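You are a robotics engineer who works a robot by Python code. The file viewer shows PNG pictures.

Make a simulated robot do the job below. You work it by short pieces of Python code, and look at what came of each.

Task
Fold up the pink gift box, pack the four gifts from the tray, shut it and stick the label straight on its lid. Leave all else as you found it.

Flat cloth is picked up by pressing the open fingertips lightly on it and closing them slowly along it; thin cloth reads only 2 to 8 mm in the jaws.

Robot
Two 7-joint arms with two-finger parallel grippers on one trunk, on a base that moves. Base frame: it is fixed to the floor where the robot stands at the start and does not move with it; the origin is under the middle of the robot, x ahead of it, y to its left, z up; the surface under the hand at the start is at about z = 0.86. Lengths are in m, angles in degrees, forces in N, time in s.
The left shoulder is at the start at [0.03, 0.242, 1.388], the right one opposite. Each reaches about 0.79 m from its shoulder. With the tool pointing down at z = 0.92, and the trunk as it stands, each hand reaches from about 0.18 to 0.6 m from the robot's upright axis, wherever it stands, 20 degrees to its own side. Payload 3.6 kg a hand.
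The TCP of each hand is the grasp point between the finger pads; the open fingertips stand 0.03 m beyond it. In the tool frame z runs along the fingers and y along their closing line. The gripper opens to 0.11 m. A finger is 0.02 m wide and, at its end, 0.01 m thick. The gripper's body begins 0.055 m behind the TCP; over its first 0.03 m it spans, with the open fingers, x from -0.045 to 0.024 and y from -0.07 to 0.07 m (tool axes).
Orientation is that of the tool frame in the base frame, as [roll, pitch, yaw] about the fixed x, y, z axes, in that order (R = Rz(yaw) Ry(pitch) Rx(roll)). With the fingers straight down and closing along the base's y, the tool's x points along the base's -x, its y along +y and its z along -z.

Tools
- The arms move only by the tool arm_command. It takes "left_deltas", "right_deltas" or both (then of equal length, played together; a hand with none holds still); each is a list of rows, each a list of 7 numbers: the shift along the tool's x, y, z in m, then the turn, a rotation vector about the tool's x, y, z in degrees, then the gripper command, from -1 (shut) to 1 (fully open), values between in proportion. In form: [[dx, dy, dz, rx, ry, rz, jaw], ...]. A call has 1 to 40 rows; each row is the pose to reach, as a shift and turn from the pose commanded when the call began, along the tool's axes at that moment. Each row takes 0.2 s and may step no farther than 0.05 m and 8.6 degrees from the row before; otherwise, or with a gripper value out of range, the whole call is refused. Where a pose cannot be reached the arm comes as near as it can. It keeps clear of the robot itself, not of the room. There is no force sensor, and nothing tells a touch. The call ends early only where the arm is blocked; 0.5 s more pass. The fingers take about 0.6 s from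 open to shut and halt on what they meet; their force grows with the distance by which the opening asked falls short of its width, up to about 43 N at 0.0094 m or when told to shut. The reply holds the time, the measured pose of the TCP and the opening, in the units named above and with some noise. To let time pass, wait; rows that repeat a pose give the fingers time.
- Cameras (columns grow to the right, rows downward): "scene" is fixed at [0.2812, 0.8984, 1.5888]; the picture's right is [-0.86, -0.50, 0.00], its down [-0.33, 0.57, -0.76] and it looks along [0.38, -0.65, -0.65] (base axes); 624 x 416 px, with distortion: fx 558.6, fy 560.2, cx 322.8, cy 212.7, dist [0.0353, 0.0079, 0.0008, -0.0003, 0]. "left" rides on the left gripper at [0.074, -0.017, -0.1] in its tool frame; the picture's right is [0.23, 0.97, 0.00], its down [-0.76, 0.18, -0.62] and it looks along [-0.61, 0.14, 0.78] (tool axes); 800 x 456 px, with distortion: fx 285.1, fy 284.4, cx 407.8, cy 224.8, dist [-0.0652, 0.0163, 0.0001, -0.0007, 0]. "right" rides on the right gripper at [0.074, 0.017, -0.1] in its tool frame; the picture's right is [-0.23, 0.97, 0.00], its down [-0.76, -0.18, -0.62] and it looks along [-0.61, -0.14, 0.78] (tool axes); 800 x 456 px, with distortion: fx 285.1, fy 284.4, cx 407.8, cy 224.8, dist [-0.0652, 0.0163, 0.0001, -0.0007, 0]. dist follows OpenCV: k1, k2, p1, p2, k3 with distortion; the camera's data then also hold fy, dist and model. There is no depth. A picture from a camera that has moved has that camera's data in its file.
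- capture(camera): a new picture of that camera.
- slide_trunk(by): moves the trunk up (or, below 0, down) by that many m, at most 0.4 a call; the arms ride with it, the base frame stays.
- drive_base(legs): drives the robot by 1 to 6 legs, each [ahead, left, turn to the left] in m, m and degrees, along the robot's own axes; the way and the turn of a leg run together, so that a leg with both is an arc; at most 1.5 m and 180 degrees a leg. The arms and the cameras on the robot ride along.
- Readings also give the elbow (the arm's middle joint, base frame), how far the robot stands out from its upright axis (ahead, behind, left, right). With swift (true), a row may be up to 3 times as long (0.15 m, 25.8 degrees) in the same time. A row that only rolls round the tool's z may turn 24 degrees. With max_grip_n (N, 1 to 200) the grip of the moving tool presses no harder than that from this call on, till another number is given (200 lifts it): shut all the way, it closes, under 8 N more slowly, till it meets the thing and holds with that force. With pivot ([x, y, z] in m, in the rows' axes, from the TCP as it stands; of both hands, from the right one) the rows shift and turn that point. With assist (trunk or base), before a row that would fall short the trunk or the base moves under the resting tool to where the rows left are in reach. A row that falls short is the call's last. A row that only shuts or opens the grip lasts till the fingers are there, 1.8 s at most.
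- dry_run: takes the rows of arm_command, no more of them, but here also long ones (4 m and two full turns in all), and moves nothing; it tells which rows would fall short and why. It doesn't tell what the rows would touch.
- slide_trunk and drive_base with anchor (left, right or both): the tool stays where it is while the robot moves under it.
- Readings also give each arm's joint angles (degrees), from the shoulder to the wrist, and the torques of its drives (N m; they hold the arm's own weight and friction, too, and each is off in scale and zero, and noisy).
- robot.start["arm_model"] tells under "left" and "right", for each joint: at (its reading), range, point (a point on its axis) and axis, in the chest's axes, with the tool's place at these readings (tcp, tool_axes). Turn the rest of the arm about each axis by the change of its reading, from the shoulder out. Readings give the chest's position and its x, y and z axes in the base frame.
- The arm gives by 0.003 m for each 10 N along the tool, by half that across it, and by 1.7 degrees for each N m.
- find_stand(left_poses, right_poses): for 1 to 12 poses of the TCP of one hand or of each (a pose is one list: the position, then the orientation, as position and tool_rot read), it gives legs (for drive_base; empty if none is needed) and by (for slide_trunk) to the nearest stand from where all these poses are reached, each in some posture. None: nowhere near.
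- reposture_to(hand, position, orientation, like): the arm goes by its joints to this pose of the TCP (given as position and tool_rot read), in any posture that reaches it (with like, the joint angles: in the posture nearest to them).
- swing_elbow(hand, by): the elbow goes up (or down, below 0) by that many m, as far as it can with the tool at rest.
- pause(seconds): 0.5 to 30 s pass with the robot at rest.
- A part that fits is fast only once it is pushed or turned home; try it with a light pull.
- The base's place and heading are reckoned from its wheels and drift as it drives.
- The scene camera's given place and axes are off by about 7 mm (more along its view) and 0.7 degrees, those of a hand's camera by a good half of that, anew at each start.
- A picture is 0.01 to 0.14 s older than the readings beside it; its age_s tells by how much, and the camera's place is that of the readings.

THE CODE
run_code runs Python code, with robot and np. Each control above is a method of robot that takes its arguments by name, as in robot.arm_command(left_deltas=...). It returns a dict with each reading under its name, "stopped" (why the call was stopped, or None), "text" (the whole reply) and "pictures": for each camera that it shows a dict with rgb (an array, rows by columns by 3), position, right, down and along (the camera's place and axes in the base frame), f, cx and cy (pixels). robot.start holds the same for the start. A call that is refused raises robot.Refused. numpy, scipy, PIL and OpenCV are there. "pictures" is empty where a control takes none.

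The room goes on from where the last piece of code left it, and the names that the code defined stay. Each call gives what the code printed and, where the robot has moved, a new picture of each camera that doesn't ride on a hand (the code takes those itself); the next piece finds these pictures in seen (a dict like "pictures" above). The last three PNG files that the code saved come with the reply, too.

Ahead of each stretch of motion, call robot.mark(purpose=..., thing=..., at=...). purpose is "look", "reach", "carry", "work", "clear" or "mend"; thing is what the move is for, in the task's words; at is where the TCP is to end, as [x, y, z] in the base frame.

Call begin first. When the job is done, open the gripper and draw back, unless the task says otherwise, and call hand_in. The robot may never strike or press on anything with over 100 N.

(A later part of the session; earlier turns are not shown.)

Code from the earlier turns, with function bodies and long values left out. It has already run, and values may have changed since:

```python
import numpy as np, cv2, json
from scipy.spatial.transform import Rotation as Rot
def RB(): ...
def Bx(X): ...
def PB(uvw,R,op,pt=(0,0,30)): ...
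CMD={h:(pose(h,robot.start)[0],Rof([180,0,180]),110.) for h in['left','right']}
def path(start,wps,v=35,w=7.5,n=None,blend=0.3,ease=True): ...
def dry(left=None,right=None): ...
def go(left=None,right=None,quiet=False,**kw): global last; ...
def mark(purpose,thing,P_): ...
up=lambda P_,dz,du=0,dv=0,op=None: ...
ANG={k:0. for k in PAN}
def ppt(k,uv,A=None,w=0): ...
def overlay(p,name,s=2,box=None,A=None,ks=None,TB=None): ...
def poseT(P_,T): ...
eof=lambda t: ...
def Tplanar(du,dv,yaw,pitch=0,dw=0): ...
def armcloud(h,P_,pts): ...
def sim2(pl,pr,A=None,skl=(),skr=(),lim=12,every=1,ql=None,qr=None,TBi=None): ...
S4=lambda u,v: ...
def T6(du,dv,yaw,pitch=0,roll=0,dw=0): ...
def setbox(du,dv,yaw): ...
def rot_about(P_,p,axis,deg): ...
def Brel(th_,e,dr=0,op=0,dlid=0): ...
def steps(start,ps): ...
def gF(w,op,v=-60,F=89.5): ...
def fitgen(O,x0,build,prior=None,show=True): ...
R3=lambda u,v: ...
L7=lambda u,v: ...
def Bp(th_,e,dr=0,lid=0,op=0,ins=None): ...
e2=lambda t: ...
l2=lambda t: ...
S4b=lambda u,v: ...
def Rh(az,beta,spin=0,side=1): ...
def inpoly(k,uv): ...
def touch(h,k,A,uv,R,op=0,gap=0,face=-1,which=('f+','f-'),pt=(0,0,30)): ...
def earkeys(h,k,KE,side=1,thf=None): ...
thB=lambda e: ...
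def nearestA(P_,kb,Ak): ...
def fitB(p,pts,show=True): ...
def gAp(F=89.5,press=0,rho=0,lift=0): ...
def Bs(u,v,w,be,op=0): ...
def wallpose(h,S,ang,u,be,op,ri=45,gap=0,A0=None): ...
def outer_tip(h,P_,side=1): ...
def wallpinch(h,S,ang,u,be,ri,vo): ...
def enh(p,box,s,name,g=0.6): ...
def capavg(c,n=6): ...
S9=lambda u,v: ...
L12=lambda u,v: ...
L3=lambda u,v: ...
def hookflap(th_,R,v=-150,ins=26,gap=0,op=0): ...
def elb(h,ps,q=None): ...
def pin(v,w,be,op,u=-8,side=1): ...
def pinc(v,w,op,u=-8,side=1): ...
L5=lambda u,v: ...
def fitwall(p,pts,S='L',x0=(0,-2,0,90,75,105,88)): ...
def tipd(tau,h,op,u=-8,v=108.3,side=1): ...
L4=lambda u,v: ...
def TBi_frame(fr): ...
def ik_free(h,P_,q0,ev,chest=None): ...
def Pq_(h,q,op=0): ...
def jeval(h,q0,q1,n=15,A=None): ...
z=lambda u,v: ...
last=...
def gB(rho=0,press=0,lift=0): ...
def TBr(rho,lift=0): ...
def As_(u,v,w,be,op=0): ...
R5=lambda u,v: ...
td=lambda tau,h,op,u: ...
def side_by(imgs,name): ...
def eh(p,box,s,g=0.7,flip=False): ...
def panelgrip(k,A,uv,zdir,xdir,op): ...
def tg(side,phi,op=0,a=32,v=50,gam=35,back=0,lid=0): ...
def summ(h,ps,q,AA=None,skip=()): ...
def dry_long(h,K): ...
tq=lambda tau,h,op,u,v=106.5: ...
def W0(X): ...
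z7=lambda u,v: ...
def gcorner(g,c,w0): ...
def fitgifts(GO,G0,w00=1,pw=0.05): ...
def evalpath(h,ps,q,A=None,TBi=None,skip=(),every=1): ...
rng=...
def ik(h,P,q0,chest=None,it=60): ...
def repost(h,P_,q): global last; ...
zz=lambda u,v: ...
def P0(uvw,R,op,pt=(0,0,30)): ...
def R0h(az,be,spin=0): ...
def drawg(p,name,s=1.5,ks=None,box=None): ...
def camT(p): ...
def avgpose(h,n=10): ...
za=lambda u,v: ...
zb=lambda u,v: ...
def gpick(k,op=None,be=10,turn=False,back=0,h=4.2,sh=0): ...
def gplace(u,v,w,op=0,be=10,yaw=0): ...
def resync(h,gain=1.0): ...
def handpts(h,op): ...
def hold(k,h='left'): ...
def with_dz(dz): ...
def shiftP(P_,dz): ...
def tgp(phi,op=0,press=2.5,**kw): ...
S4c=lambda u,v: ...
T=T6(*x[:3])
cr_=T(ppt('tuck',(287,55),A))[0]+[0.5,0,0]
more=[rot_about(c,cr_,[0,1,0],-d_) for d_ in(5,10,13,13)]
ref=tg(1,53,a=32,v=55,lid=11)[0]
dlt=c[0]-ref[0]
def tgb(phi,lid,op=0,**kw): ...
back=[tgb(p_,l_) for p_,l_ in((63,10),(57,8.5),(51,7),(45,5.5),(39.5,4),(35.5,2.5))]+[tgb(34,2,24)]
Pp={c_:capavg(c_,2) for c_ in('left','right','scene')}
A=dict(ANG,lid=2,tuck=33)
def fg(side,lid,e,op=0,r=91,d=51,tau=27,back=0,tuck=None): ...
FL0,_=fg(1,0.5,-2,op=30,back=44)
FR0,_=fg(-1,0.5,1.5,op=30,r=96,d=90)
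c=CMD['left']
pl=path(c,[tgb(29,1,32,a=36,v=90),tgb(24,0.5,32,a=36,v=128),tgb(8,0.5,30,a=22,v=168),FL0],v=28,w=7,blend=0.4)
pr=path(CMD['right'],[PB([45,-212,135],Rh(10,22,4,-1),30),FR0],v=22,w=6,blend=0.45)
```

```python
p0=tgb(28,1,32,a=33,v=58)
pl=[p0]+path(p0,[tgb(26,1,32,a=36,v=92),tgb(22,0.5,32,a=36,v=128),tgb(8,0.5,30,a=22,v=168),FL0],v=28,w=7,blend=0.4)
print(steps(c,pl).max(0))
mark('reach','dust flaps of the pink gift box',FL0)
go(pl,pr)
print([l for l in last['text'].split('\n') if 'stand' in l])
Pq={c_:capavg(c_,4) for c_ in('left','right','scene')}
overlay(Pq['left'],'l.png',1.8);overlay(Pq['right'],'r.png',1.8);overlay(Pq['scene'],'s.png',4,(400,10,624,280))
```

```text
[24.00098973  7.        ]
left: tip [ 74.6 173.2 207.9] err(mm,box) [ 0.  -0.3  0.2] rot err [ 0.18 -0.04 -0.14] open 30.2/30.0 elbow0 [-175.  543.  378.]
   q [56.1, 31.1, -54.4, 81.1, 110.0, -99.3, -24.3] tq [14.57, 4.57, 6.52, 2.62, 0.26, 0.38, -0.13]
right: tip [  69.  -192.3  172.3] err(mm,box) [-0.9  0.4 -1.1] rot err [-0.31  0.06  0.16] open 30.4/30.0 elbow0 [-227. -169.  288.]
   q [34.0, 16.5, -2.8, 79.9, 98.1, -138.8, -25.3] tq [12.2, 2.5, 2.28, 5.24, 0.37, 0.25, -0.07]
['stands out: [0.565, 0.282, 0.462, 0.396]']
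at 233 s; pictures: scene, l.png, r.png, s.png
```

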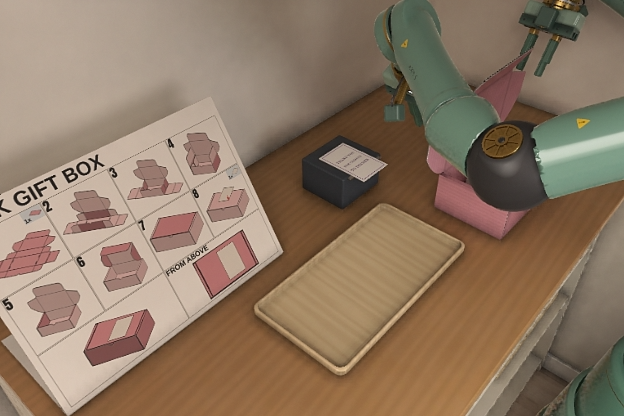

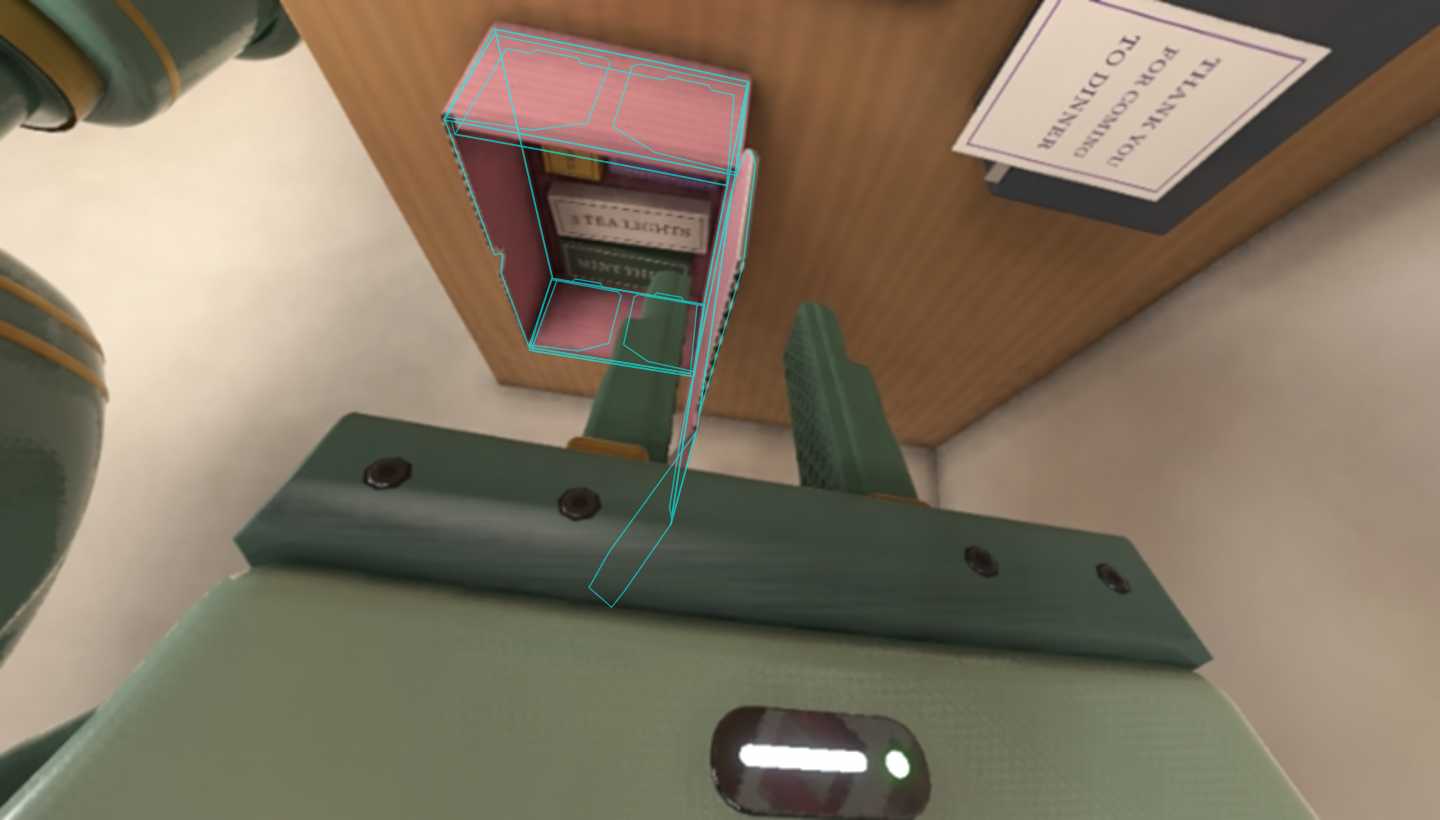

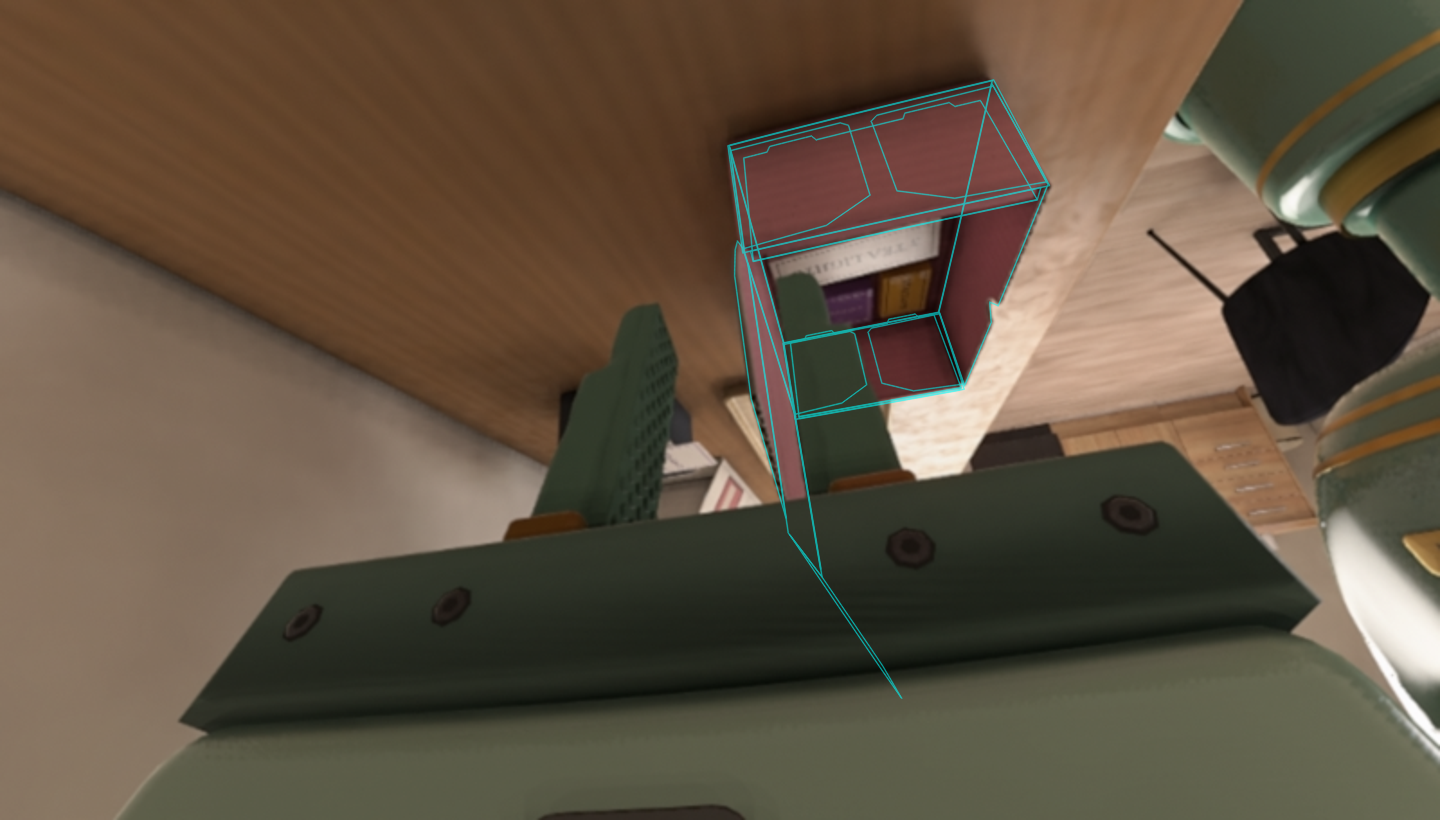

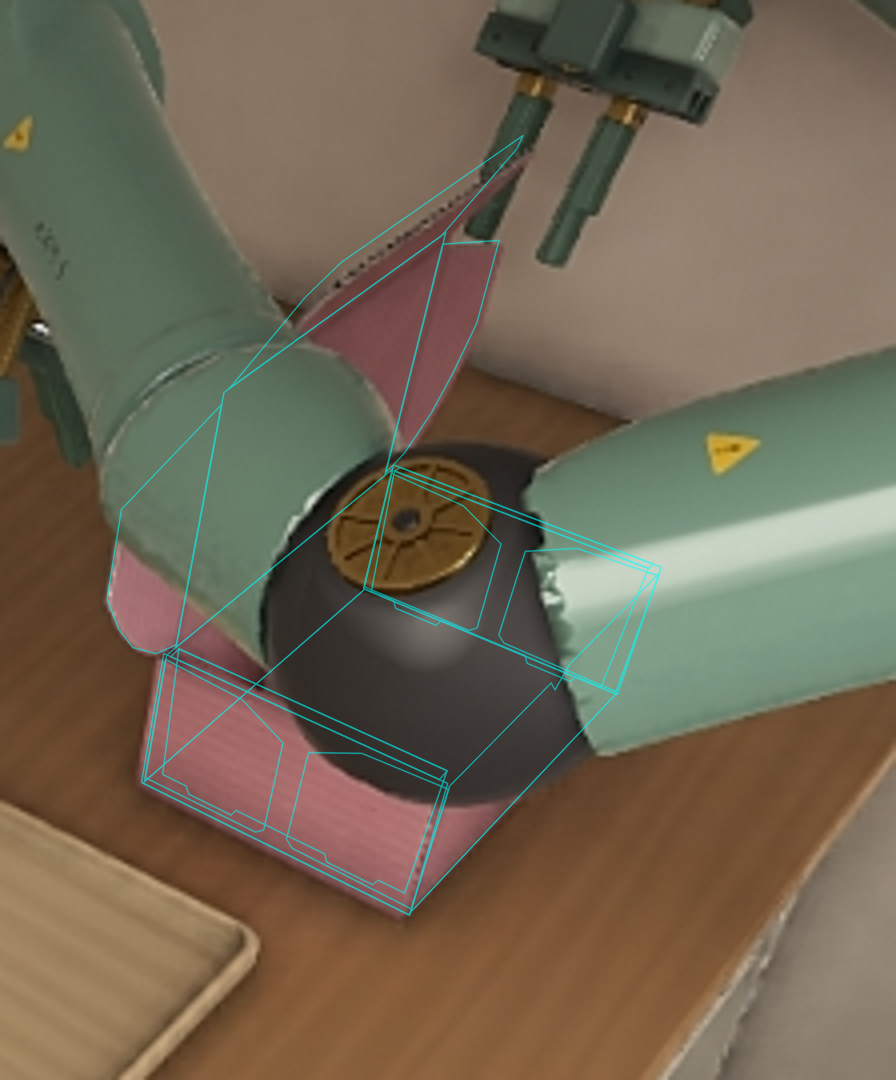

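```python
O=[(Pq['scene'],'tuck',(359,-83),S4c(529,157)),(Pq['scene'],'tuck',(359,83),S4c(335,286))]
x=fitgen(O,[30],lambda x:(dict(ANG,tuck=x[0]),T6(0,0,0)))
ANG['tuck']=round(float(x[0]))
TAU=29
es=[4,10,17,25,33,41,49,57,65,73,81,88,94,98]
ls=[3,7,12,17,22,27,32,36,38]
def both(lid,e,op=0,dz=0,**kw):
    a_,A=fg(1,lid,e,op,tau=TAU,**kw);b_,_=fg(-1,lid,e,op,tau=TAU,**kw);return up(a_,dz),up(b_,dz),A
K=[both(0.5,e) for e in es]+[both(l,98,dz=-1.5) for l in ls]
gL=fg(1,0.5,-2,22,tau=TAU)[0];gR=fg(-1,0.5,1.5,22,tau=TAU)[0]
pl=path(CMD['left'],[gL],n=3);pr=path(CMD['right'],[gR],n=3)
sk=[(f,k_) for f in('f+','f-') for k_ in('dL','dR')]
sim2(pl+[k_[0] for k_ in K],pr+[k_[1] for k_ in K],[ANG]*3+[k_[2] for k_ in K],sk,sk,18)
print(dry(pl+[k_[0] for k_ in K],pr+[k_[1] for k_ in K]))
```

```text
[32.] res [ 1.3 -2.5  4.6 -2.7]
 0 |L [ 74 168 197] e0 dq2 m53j2 el538 {} |R [  70 -182  172] e0 dq1 m26j6 el-163 {} hh332
 1 |L [ 74 158 177] e0 dq3 m51j2 el529 {} |R [  71 -162  170] e0 dq2 m28j6 el-152 {} hh301
 2 |L [ 74 153 169] e0 dq1 m50j2 el525 {} |R [  71 -154  168] e0 dq1 m28j6 el-147 {} hh289
 3 |L [ 69 153 168] e0 dq7 m53j2 el536 {} |R [  69 -153  168] e0 dq2 m29j6 el-148 {} hh288
 4 |L [ 64 153 168] e0 dq7 m54j2 el545 {} |R [  64 -153  168] e0 dq5 m31j6 el-147 {} hh285
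 5 |L [ 57 152 168] e0 dq9 m52j4 el553 {} |R [  57 -152  168] e0 dq5 m34j6 el-145 {} hh266
 6 |L [ 51 149 168] e0 dq11 m47j4 el559 {} |R [  51 -149  168] e0 dq6 m34j2 el-140 {} hh243
 7 |L [ 44 146 168] e0 dq12 m42j4 el561 {} |R [  44 -146  168] e0 dq6 m32j2 el-132 {} hh219
 8 |L [ 39 142 168] e0 dq13 m39j4 el559 {} |R [  39 -142  168] e0 dq6 m30j2 el-121 {} hh195
 9 |L [ 34 137 168] e0 dq13 m36j4 el553 {} |R [  34 -137  168] e0 dq7 m28j2 el-108 {} hh170
10 |L [ 29 131 168] e0 dq12 m34j4 el543 {} |R [  29 -131  168] e0 dq7 m25j2 el-94 {} hh147
11 |L [ 25 125 168] e0 dq12 m33j4 el529 {} |R [  25 -125  168] e0 dq8 m23j2 el-77 {} hh125
12 |L [ 23 119 168] e0 dq11 m33j4 el512 {} |R [  23 -119  168] e0 dq8 m20j2 el-60 {} hh104
13 |L [ 21 112 168] e0 dq11 m33j4 el491 {} |R [  21 -112  168] e0 dq8 m17j2 el-43 {} hh86
14 |L [ 20 105 168] e0 dq9 m35j4 el471 {} |R [  20 -105  168] e0 dq7 m14j2 el-27 {} hh71
15 |L [ 20 100 168] e0 dq7 m37j2 el452 {'body:tuck': 14} |R [  20 -100  168] e0 dq6 m11j2 el-14 {'body:tuck': 14} hh50
16 |L [ 21  97 168] e0 dq4 m34j2 el439 {'body:tuck': 10} |R [ 21 -97 168] e0 dq4 m10j2 el-5 {'body:tuck': 10} hh33
17 |L [ 17  97 164] e0 dq4 m36j2 el445 {'body:tuck': 10} |R [ 17 -97 164] e0 dq4 m12j2 el-17 {'body:tuck': 10} hh33
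18 |L [ 11  97 160] e0 dq6 m35j4 el454 {'body:tuck': 10} |R [ 11 -97 160] e0 dq7 m16j2 el-35 {'body:tuck': 10} hh33
19 |L [  4  97 154] e0 dq8 m33j4 el463 {'body:tuck': 11} |R [  4 -97 154] e0 dq9 m21j2 el-58 {'body:tuck': 11} hh33
20 |L [ -3  97 148] e0 dq8 m33j4 el471 {'body:tuck': 11} |R [ -3 -97 148] e0 dq9 m23j4 el-80 {'body:tuck': 11} hh33
21 |L [ -9  97 141] e0 dq8 m33j4 el477 {'body:tuck': 11} |R [ -9 -97 141] e0 dq9 m24j4 el-99 {'body:tuck': 11} hh33
22 |L [-14  97 134] e0 dq8 m34j4 el480 {'body:tuck': 11} |R [-14 -97 134] e0 dq9 m25j4 el-113 {'body:tuck': 11} hh33
23 |L [-19  97 126] e0 dq8 m37j4 el481 {'body:tuck': 11} |R [-19 -97 126] e0 dq11 m28j4 el-121 {'body:tuck': 11} hh33
24 |L [-22  97 120] e0 dq6 m40j4 el481 {'body:tuck': 11} |R [-22 -97 120] e0 dq10 m30j4 el-124 {'body:tuck': 11} hh33
25 |L [-24  97 117] e0 dq3 m41j7 el480 {'body:tuck': 11} |R [-24 -97 117] e0 dq5 m32j4 el-125 {'body:tuck': 11} hh33
every row is in reach
at 233 s; pictures: scene
```

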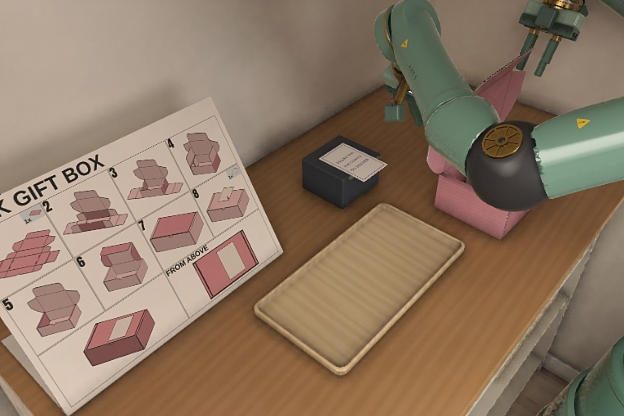

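```python
mark('reach','dust flaps of the pink gift box',gL)
go(pl+[up(gL,0,op=0)],pr+[up(gR,0,op=0)])
KF_=K[:len(es)]
mark('work','dust flaps of the pink gift box: fold them in',KF_[-1][0])
go([k_[0] for k_ in KF_],[k_[1] for k_ in KF_])
Pr={c_:capavg(c_,3) for c_ in('left','right','scene')}
A=KF_[-1][2]
overlay(Pr['left'],'l.png',1.8,A=A);overlay(Pr['right'],'r.png',1.8,A=A);overlay(Pr['scene'],'s.png',4,(400,10,624,280),A=A)
```

```text
left: tip [ 75.5 152.1 168. ] err(mm,box) [ 1.4 -1.4 -0.5] rot err [0.19 0.23 0.13] open 2.0/0.0 elbow0 [-177.  520.  355.]
   q [52.2, 27.4, -54.0, 76.6, 105.2, -93.9, -29.5] tq [15.35, 3.34, 6.8, 2.81, 0.39, 0.32, -0.18]
right: tip [  71.7 -153.6  166.4] err(mm,box) [ 0.7 -0.  -2. ] rot err [-0.11  0.15  0.09] open 1.8/0.0 elbow0 [-227. -146.  280.]
   q [33.4, 12.3, -3.4, 80.4, 94.8, -136.3, -25.2] tq [12.79, 2.77, 1.87, 4.98, 0.34, 0.11, -0.02]
left: tip [ 19.5  94.4 168.5] err(mm,box) [-1.1 -2.   0.4] rot err [-0.09 -0.12 -0.61] open 2.0/0.0 elbow0 [-234.  437.  268.]
   q [33.3, 10.8, -55.3, 106.0, 50.9, -126.2, 107.2] tq [9.71, 1.61, 4.55, 2.67, -0.85, -0.9, -0.01]
right: tip [ 21.5 -96.  169.2] err(mm,box) [0.8 0.5 1. ] rot err [ 0.06 -0.32  0.39] open 1.8/0.0 elbow0 [-340.  -49.  220.]
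   q [9.3, -4.8, -18.8, 115.5, 25.6, -119.5, 62.2] tq [8.31, -1.96, 1.57, 6.42, -1.36, -0.14, 0.25]
at 237 s; pictures: scene, l.png, r.png, s.png
```

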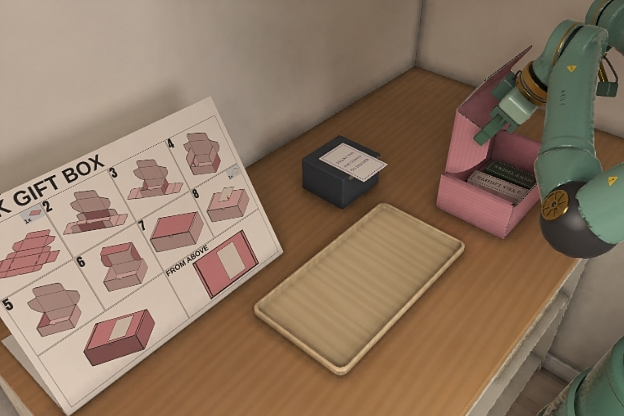

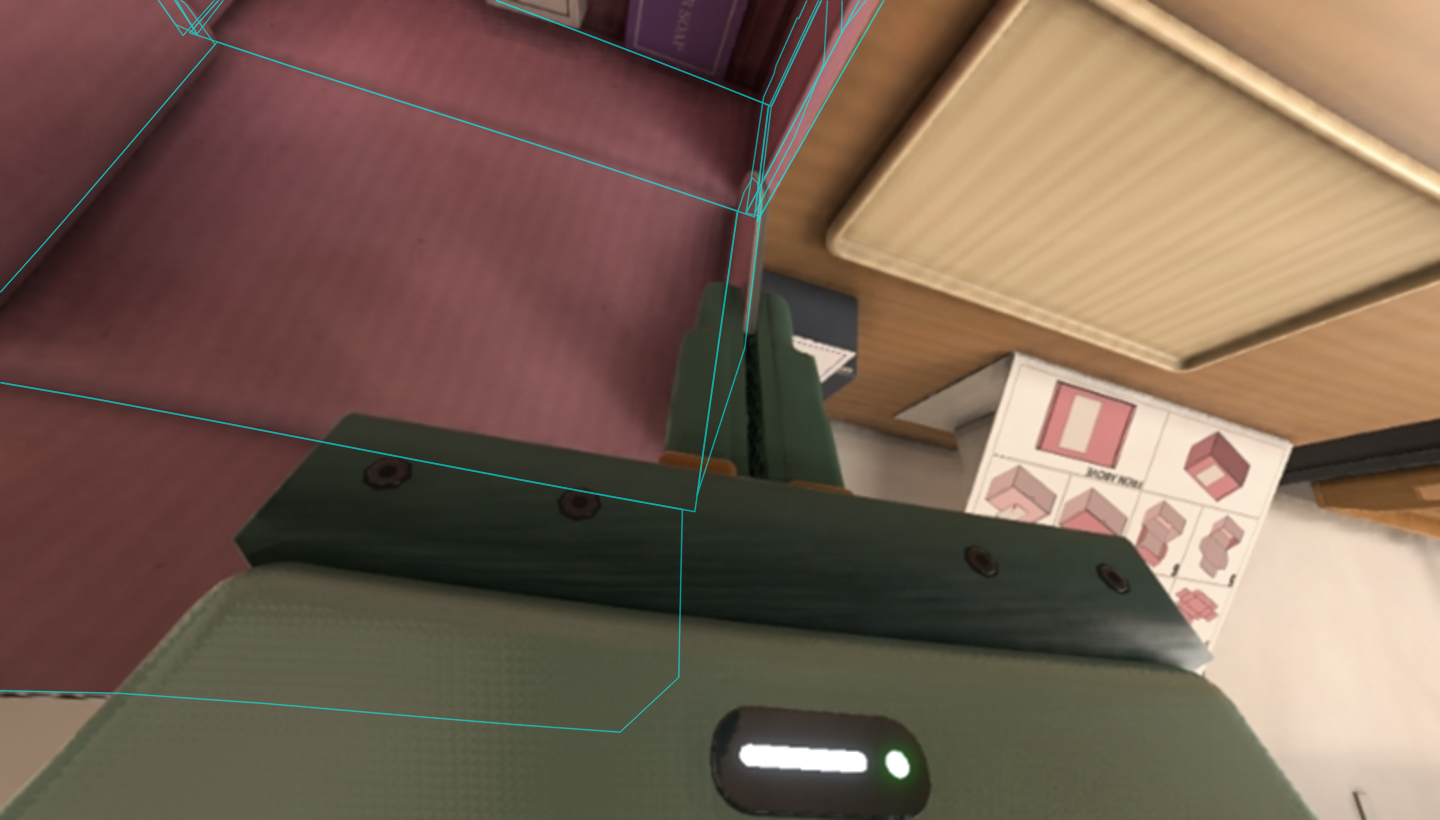

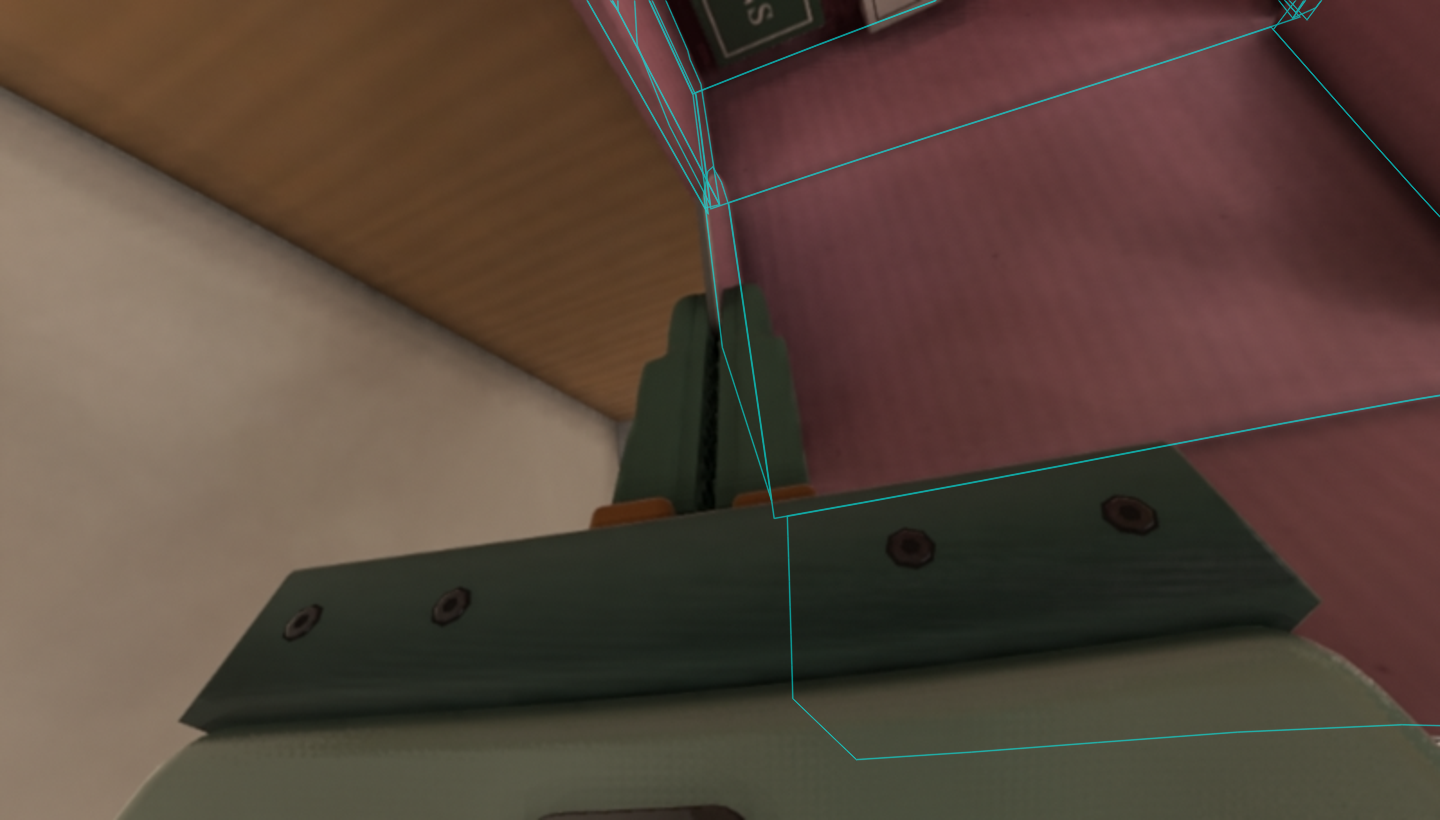

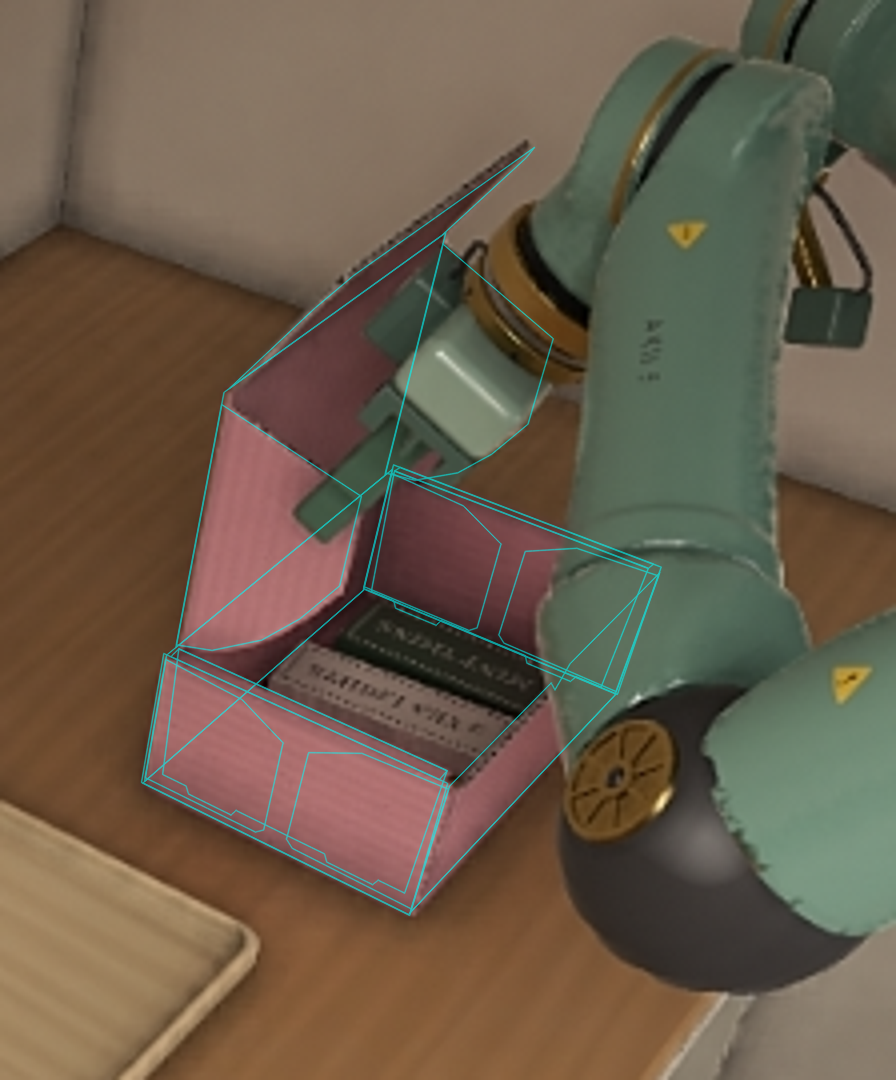

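```python
ls=[3,7,12,17,22,27,32,36,39,40]
KL=[both(l,98,dz=-min(1.5,0.5+l*0.15)) for l in ls]
print(dry([k_[0] for k_ in KL],[k_[1] for k_ in KL]))
mark('work','lid of the pink gift box: lower it with the dust flaps inside',KL[-1][0])
go([k_[0] for k_ in KL],[k_[1] for k_ in KL])
print([l for l in last['text'].split('\n') if 'stand' in l])
Ps={c_:capavg(c_,3) for c_ in('left','right','scene')}
A=KL[-1][2]
overlay(Ps['left'],'l.png',1.8,A=A);overlay(Ps['right'],'r.png',1.8,A=A);overlay(Ps['scene'],'s.png',5,(420,60,624,260),A=A)
```

```text
every row is in reach
left: tip [-25.1  95.6 116.2] err(mm,box) [ 0.1 -0.9  3. ] rot err [ 0.4  -0.14 -0.26] open 2.0/0.0 elbow0 [-284.  478.  246.]
   q [25.9, 19.6, -86.6, 101.8, -11.7, -102.8, 131.5] tq [4.44, 3.53, 4.77, 2.59, -0.07, -0.78, 0.14]
right: tip [-25.  -96.  113.4] err(mm,box) [ 0.1  0.4 -0.1] rot err [-0.18 -0.74  0.55] open 1.8/0.0 elbow0 [-452. -167.  224.]
   q [-10.3, 18.8, -41.1, 110.3, -42.2, -59.7, 95.2] tq [2.3, 0.43, 2.32, 6.16, -0.55, -0.5, 0.18]
['stands out: [0.41, 0.282, 0.373, 0.395]']
at 240 s; pictures: scene, l.png, r.png, s.png
```

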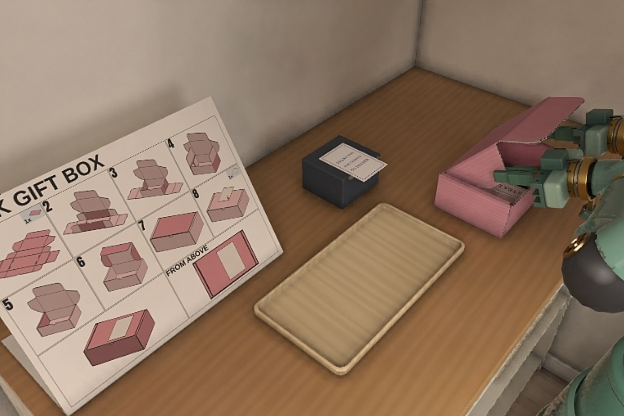

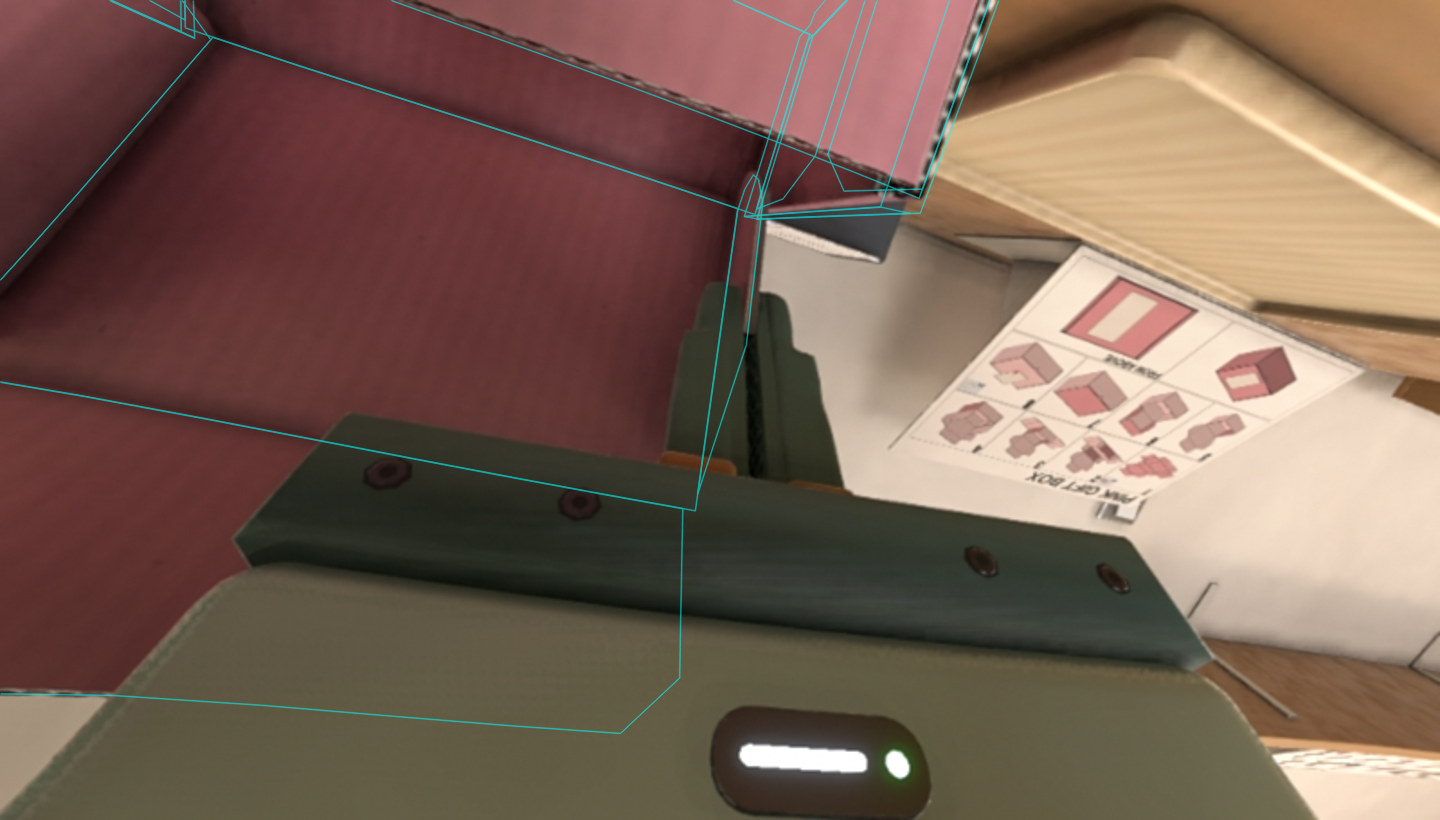

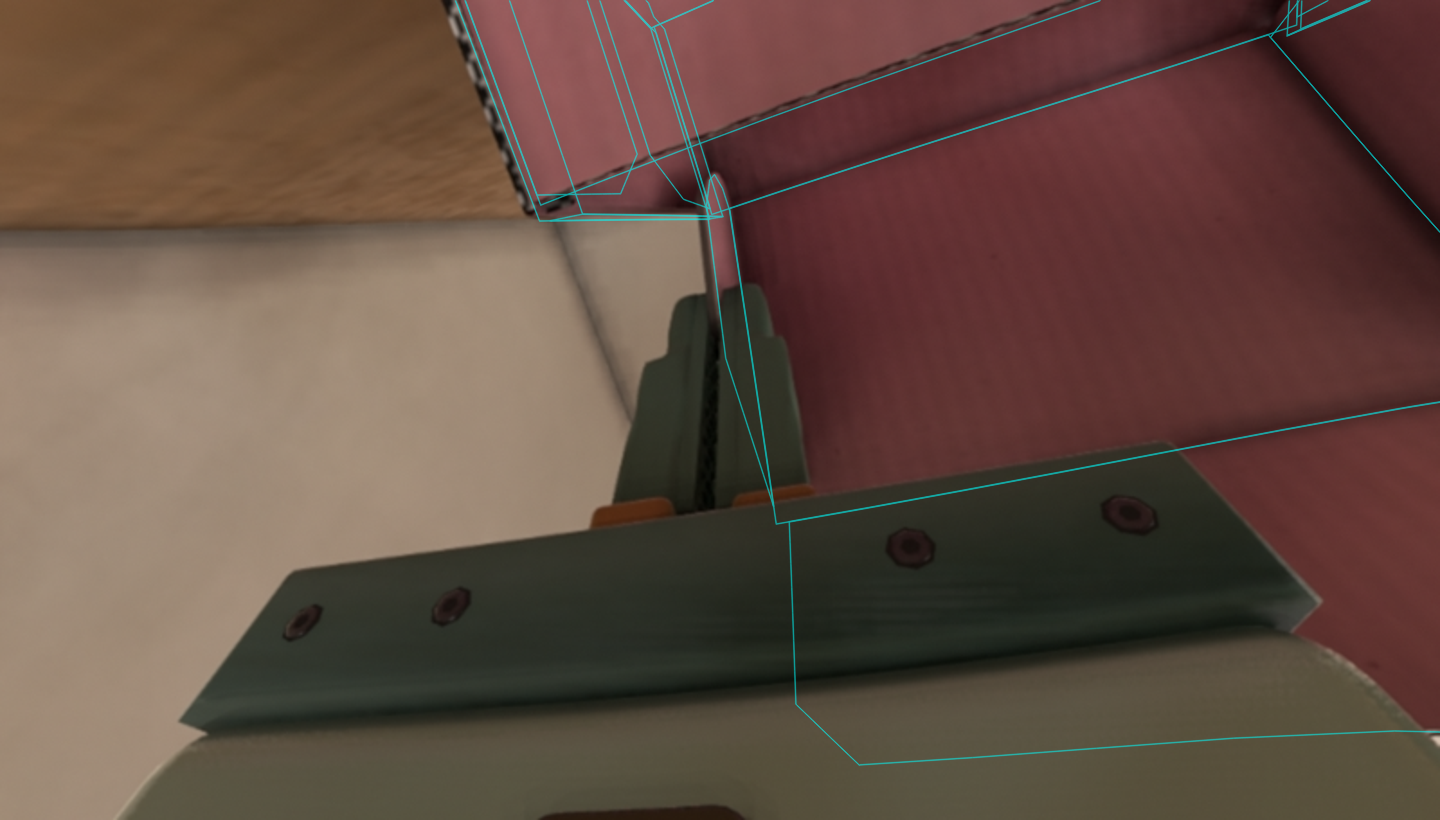

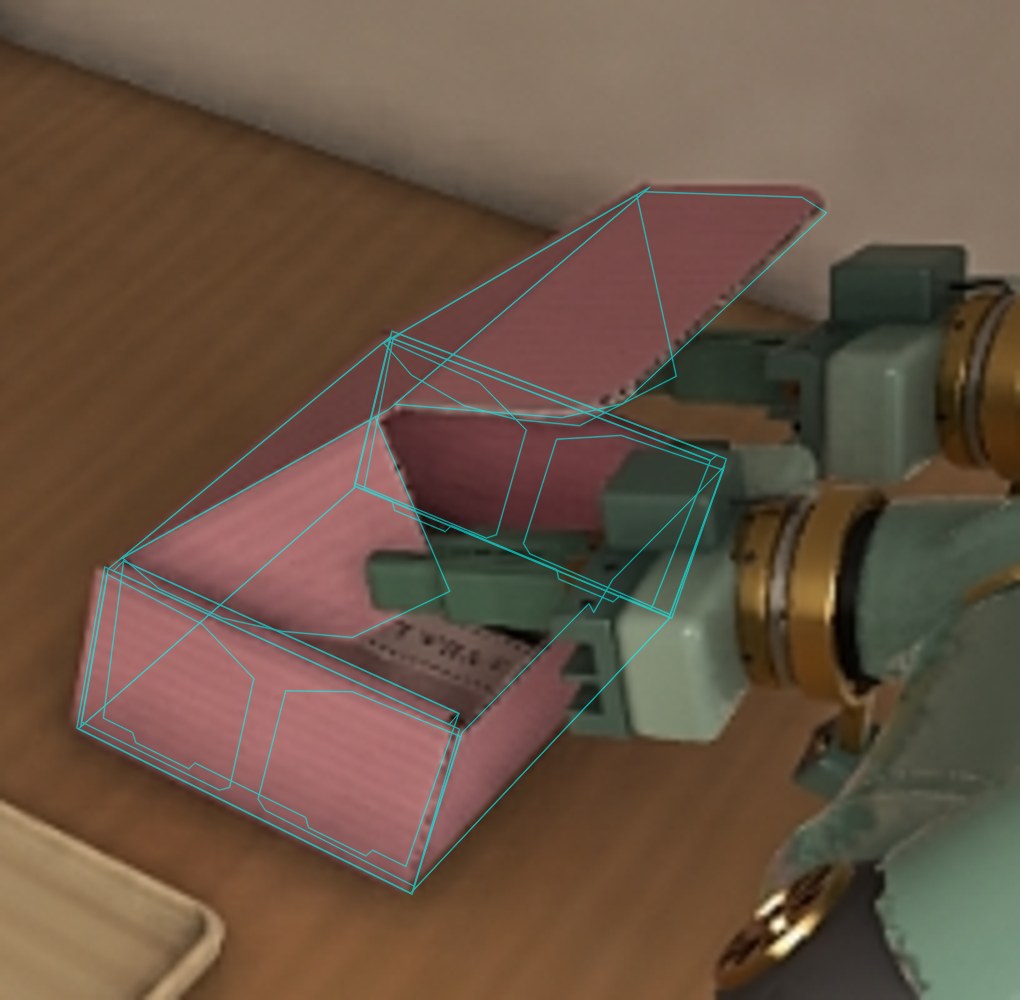

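```python
ANG.update(lid=45,dL=91,dR=91,tuck=31)
RP=Rh(30,28,60,-1)
def press(l,r=95,v=-48,gap=0,R=None,op=0):
    A=dict(ANG,lid=l);return touch('right','lid',A,(149.5+r,v),RP if R is None else R,op,gap)[0]
K45=[both(43,96,dz=-1.5),both(45,93,dz=-1.5)]
r0=K45[-1][1]
best=[]
def rpath(a,b):
    w0=up(r0,0,op=24);w1=(w0[0]-w0[1][:,2]*0.030,w0[1],24.)
    w2=PB(a[:3],Rh(a[3],a[4],90-a[3],-1),16);w3=PB(b[:3],Rh(b[3],b[4],90-b[3],-1),0)
    return [w0]+path(w0,[w1,w2,w3,press(45,gap=18),press(45,gap=0)],v=32,w=8,blend=0.4)
q45=ik('right',r0,last['right_joint angles'])[0]
for _ in range(160):
    a=np.array([-55,-160,135,65,52])+rng.normal(size=5)*[12,12,15,14,8]
    b=np.array([-5,-125,185,40,32])+rng.normal(size=5)*[15,15,12,14,7]
    pr=rpath(a,b);r,_=evalpath('right',pr,q45,False)
    if r['err']<1: best.append((min(r['emin'],-175)+min(r['mg'],20)*2-r['n']*2,r,a.round(),b.round(),pr))
best.sort(key=lambda x:-x[0])
for s,r,a,b,pr in best[:14]: print(evalpath('right',pr[2:-2],q45,ANG,skip=[('f+','dR'),('f-','dR')])[0]['cl'],r,a,b)
```

```text
0 {'emin': -188, 'emax': -38, 'eend': -40, 'mg': 14, 'err': np.float64(0.0), 'cl': 99, 'worst': None, 'n': 15} [ -65. -155.  143.  109.   31.] [-19. -96. 173.  37.  30.]
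3 {'emin': -202, 'emax': -122, 'eend': -123, 'mg': 15, 'err': np.float64(0.0), 'cl': 99, 'worst': None, 'n': 15} [ -61. -163.  124.   97.   29.] [ -22. -133.  190.   51.   32.]
11 {'emin': -205, 'emax': -143, 'eend': -145, 'mg': 12, 'err': np.float64(0.0), 'cl': 99, 'worst': None, 'n': 13} [ -65. -149.  149.   94.   43.] [  16. -133.  173.   53.   32.]
-4 {'emin': -220, 'emax': -148, 'eend': -149, 'mg': 15, 'err': np.float64(0.0), 'cl': 99, 'worst': None, 'n': 13} [ -70. -162.  127.   97.   54.] [  28. -146.  176.   59.   28.]
-22 {'emin': -238, 'emax': -167, 'eend': -168, 'mg': 13, 'err': np.float64(0.0), 'cl': 99, 'worst': None, 'n': 14} [ -56. -158.  143.   82.   35.] [ -10. -120.  180.   31.   26.]
-28 {'emin': -244, 'emax': -179, 'eend': -185, 'mg': 11, 'err': np.float64(0.0), 'cl': 99, 'worst': None, 'n': 13} [ -50. -141.  160.   85.   51.] [  17. -129.  196.   49.   32.]
-38 {'emin': -254, 'emax': -179, 'eend': -186, 'mg': 15, 'err': np.float64(0.0), 'cl': 99, 'worst': None, 'n': 13} [ -57. -144.  110.   81.   43.] [ -31. -128.  182.   53.   27.]
-43 {'emin': -259, 'emax': -179, 'eend': -183, 'mg': 12, 'err': np.float64(0.0), 'cl': 99, 'worst': None, 'n': 13} [ -65. -176.  127.   90.   51.] [  -5. -124.  192.   57.   31.]
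-50 {'emin': -266, 'emax': -179, 'eend': -190, 'mg': 15, 'err': np.float64(0.0), 'cl': 99, 'worst': None, 'n': 14} [ -31. -164.  121.   90.   55.] [  -9. -157.  198.   52.   27.]
-57 {'emin': -273, 'emax': -179, 'eend': -212, 'mg': 15, 'err': np.float64(0.0), 'cl': 99, 'worst': None, 'n': 12} [ -57. -142.  103.   80.   52.] [  -7. -108.  196.   57.   38.]
-57 {'emin': -273, 'emax': -179, 'eend': -212, 'mg': 14, 'err': np.float64(0.0), 'cl': 99, 'worst': None, 'n': 13} [ -49. -156.  145.   86.   56.] [   4. -111.  175.   33.   32.]
-71 {'emin': -287, 'emax': -179, 'eend': -222, 'mg': 17, 'err': np.float64(0.0), 'cl': 99, 'worst': None, 'n': 13} [ -31. -140.  128.   77.   54.] [  -8. -114.  187.   42.   30.]
-60 {'emin': -276, 'emax': -179, 'eend': -197, 'mg': 10, 'err': np.float64(0.0), 'cl': 99, 'worst': None, 'n': 13} [ -51. -166.  155.   82.   49.] [ -19. -113.  218.   44.   30.]
-69 {'emin': -285, 'emax': -179, 'eend': -208, 'mg': 14, 'err': np.float64(0.0), 'cl': 99, 'worst': None, 'n': 13} [ -51. -182.  123.   85.   56.] [-11. -98. 190.  44.  28.]
at 240 s; pictures: none, as the robot has not moved
```

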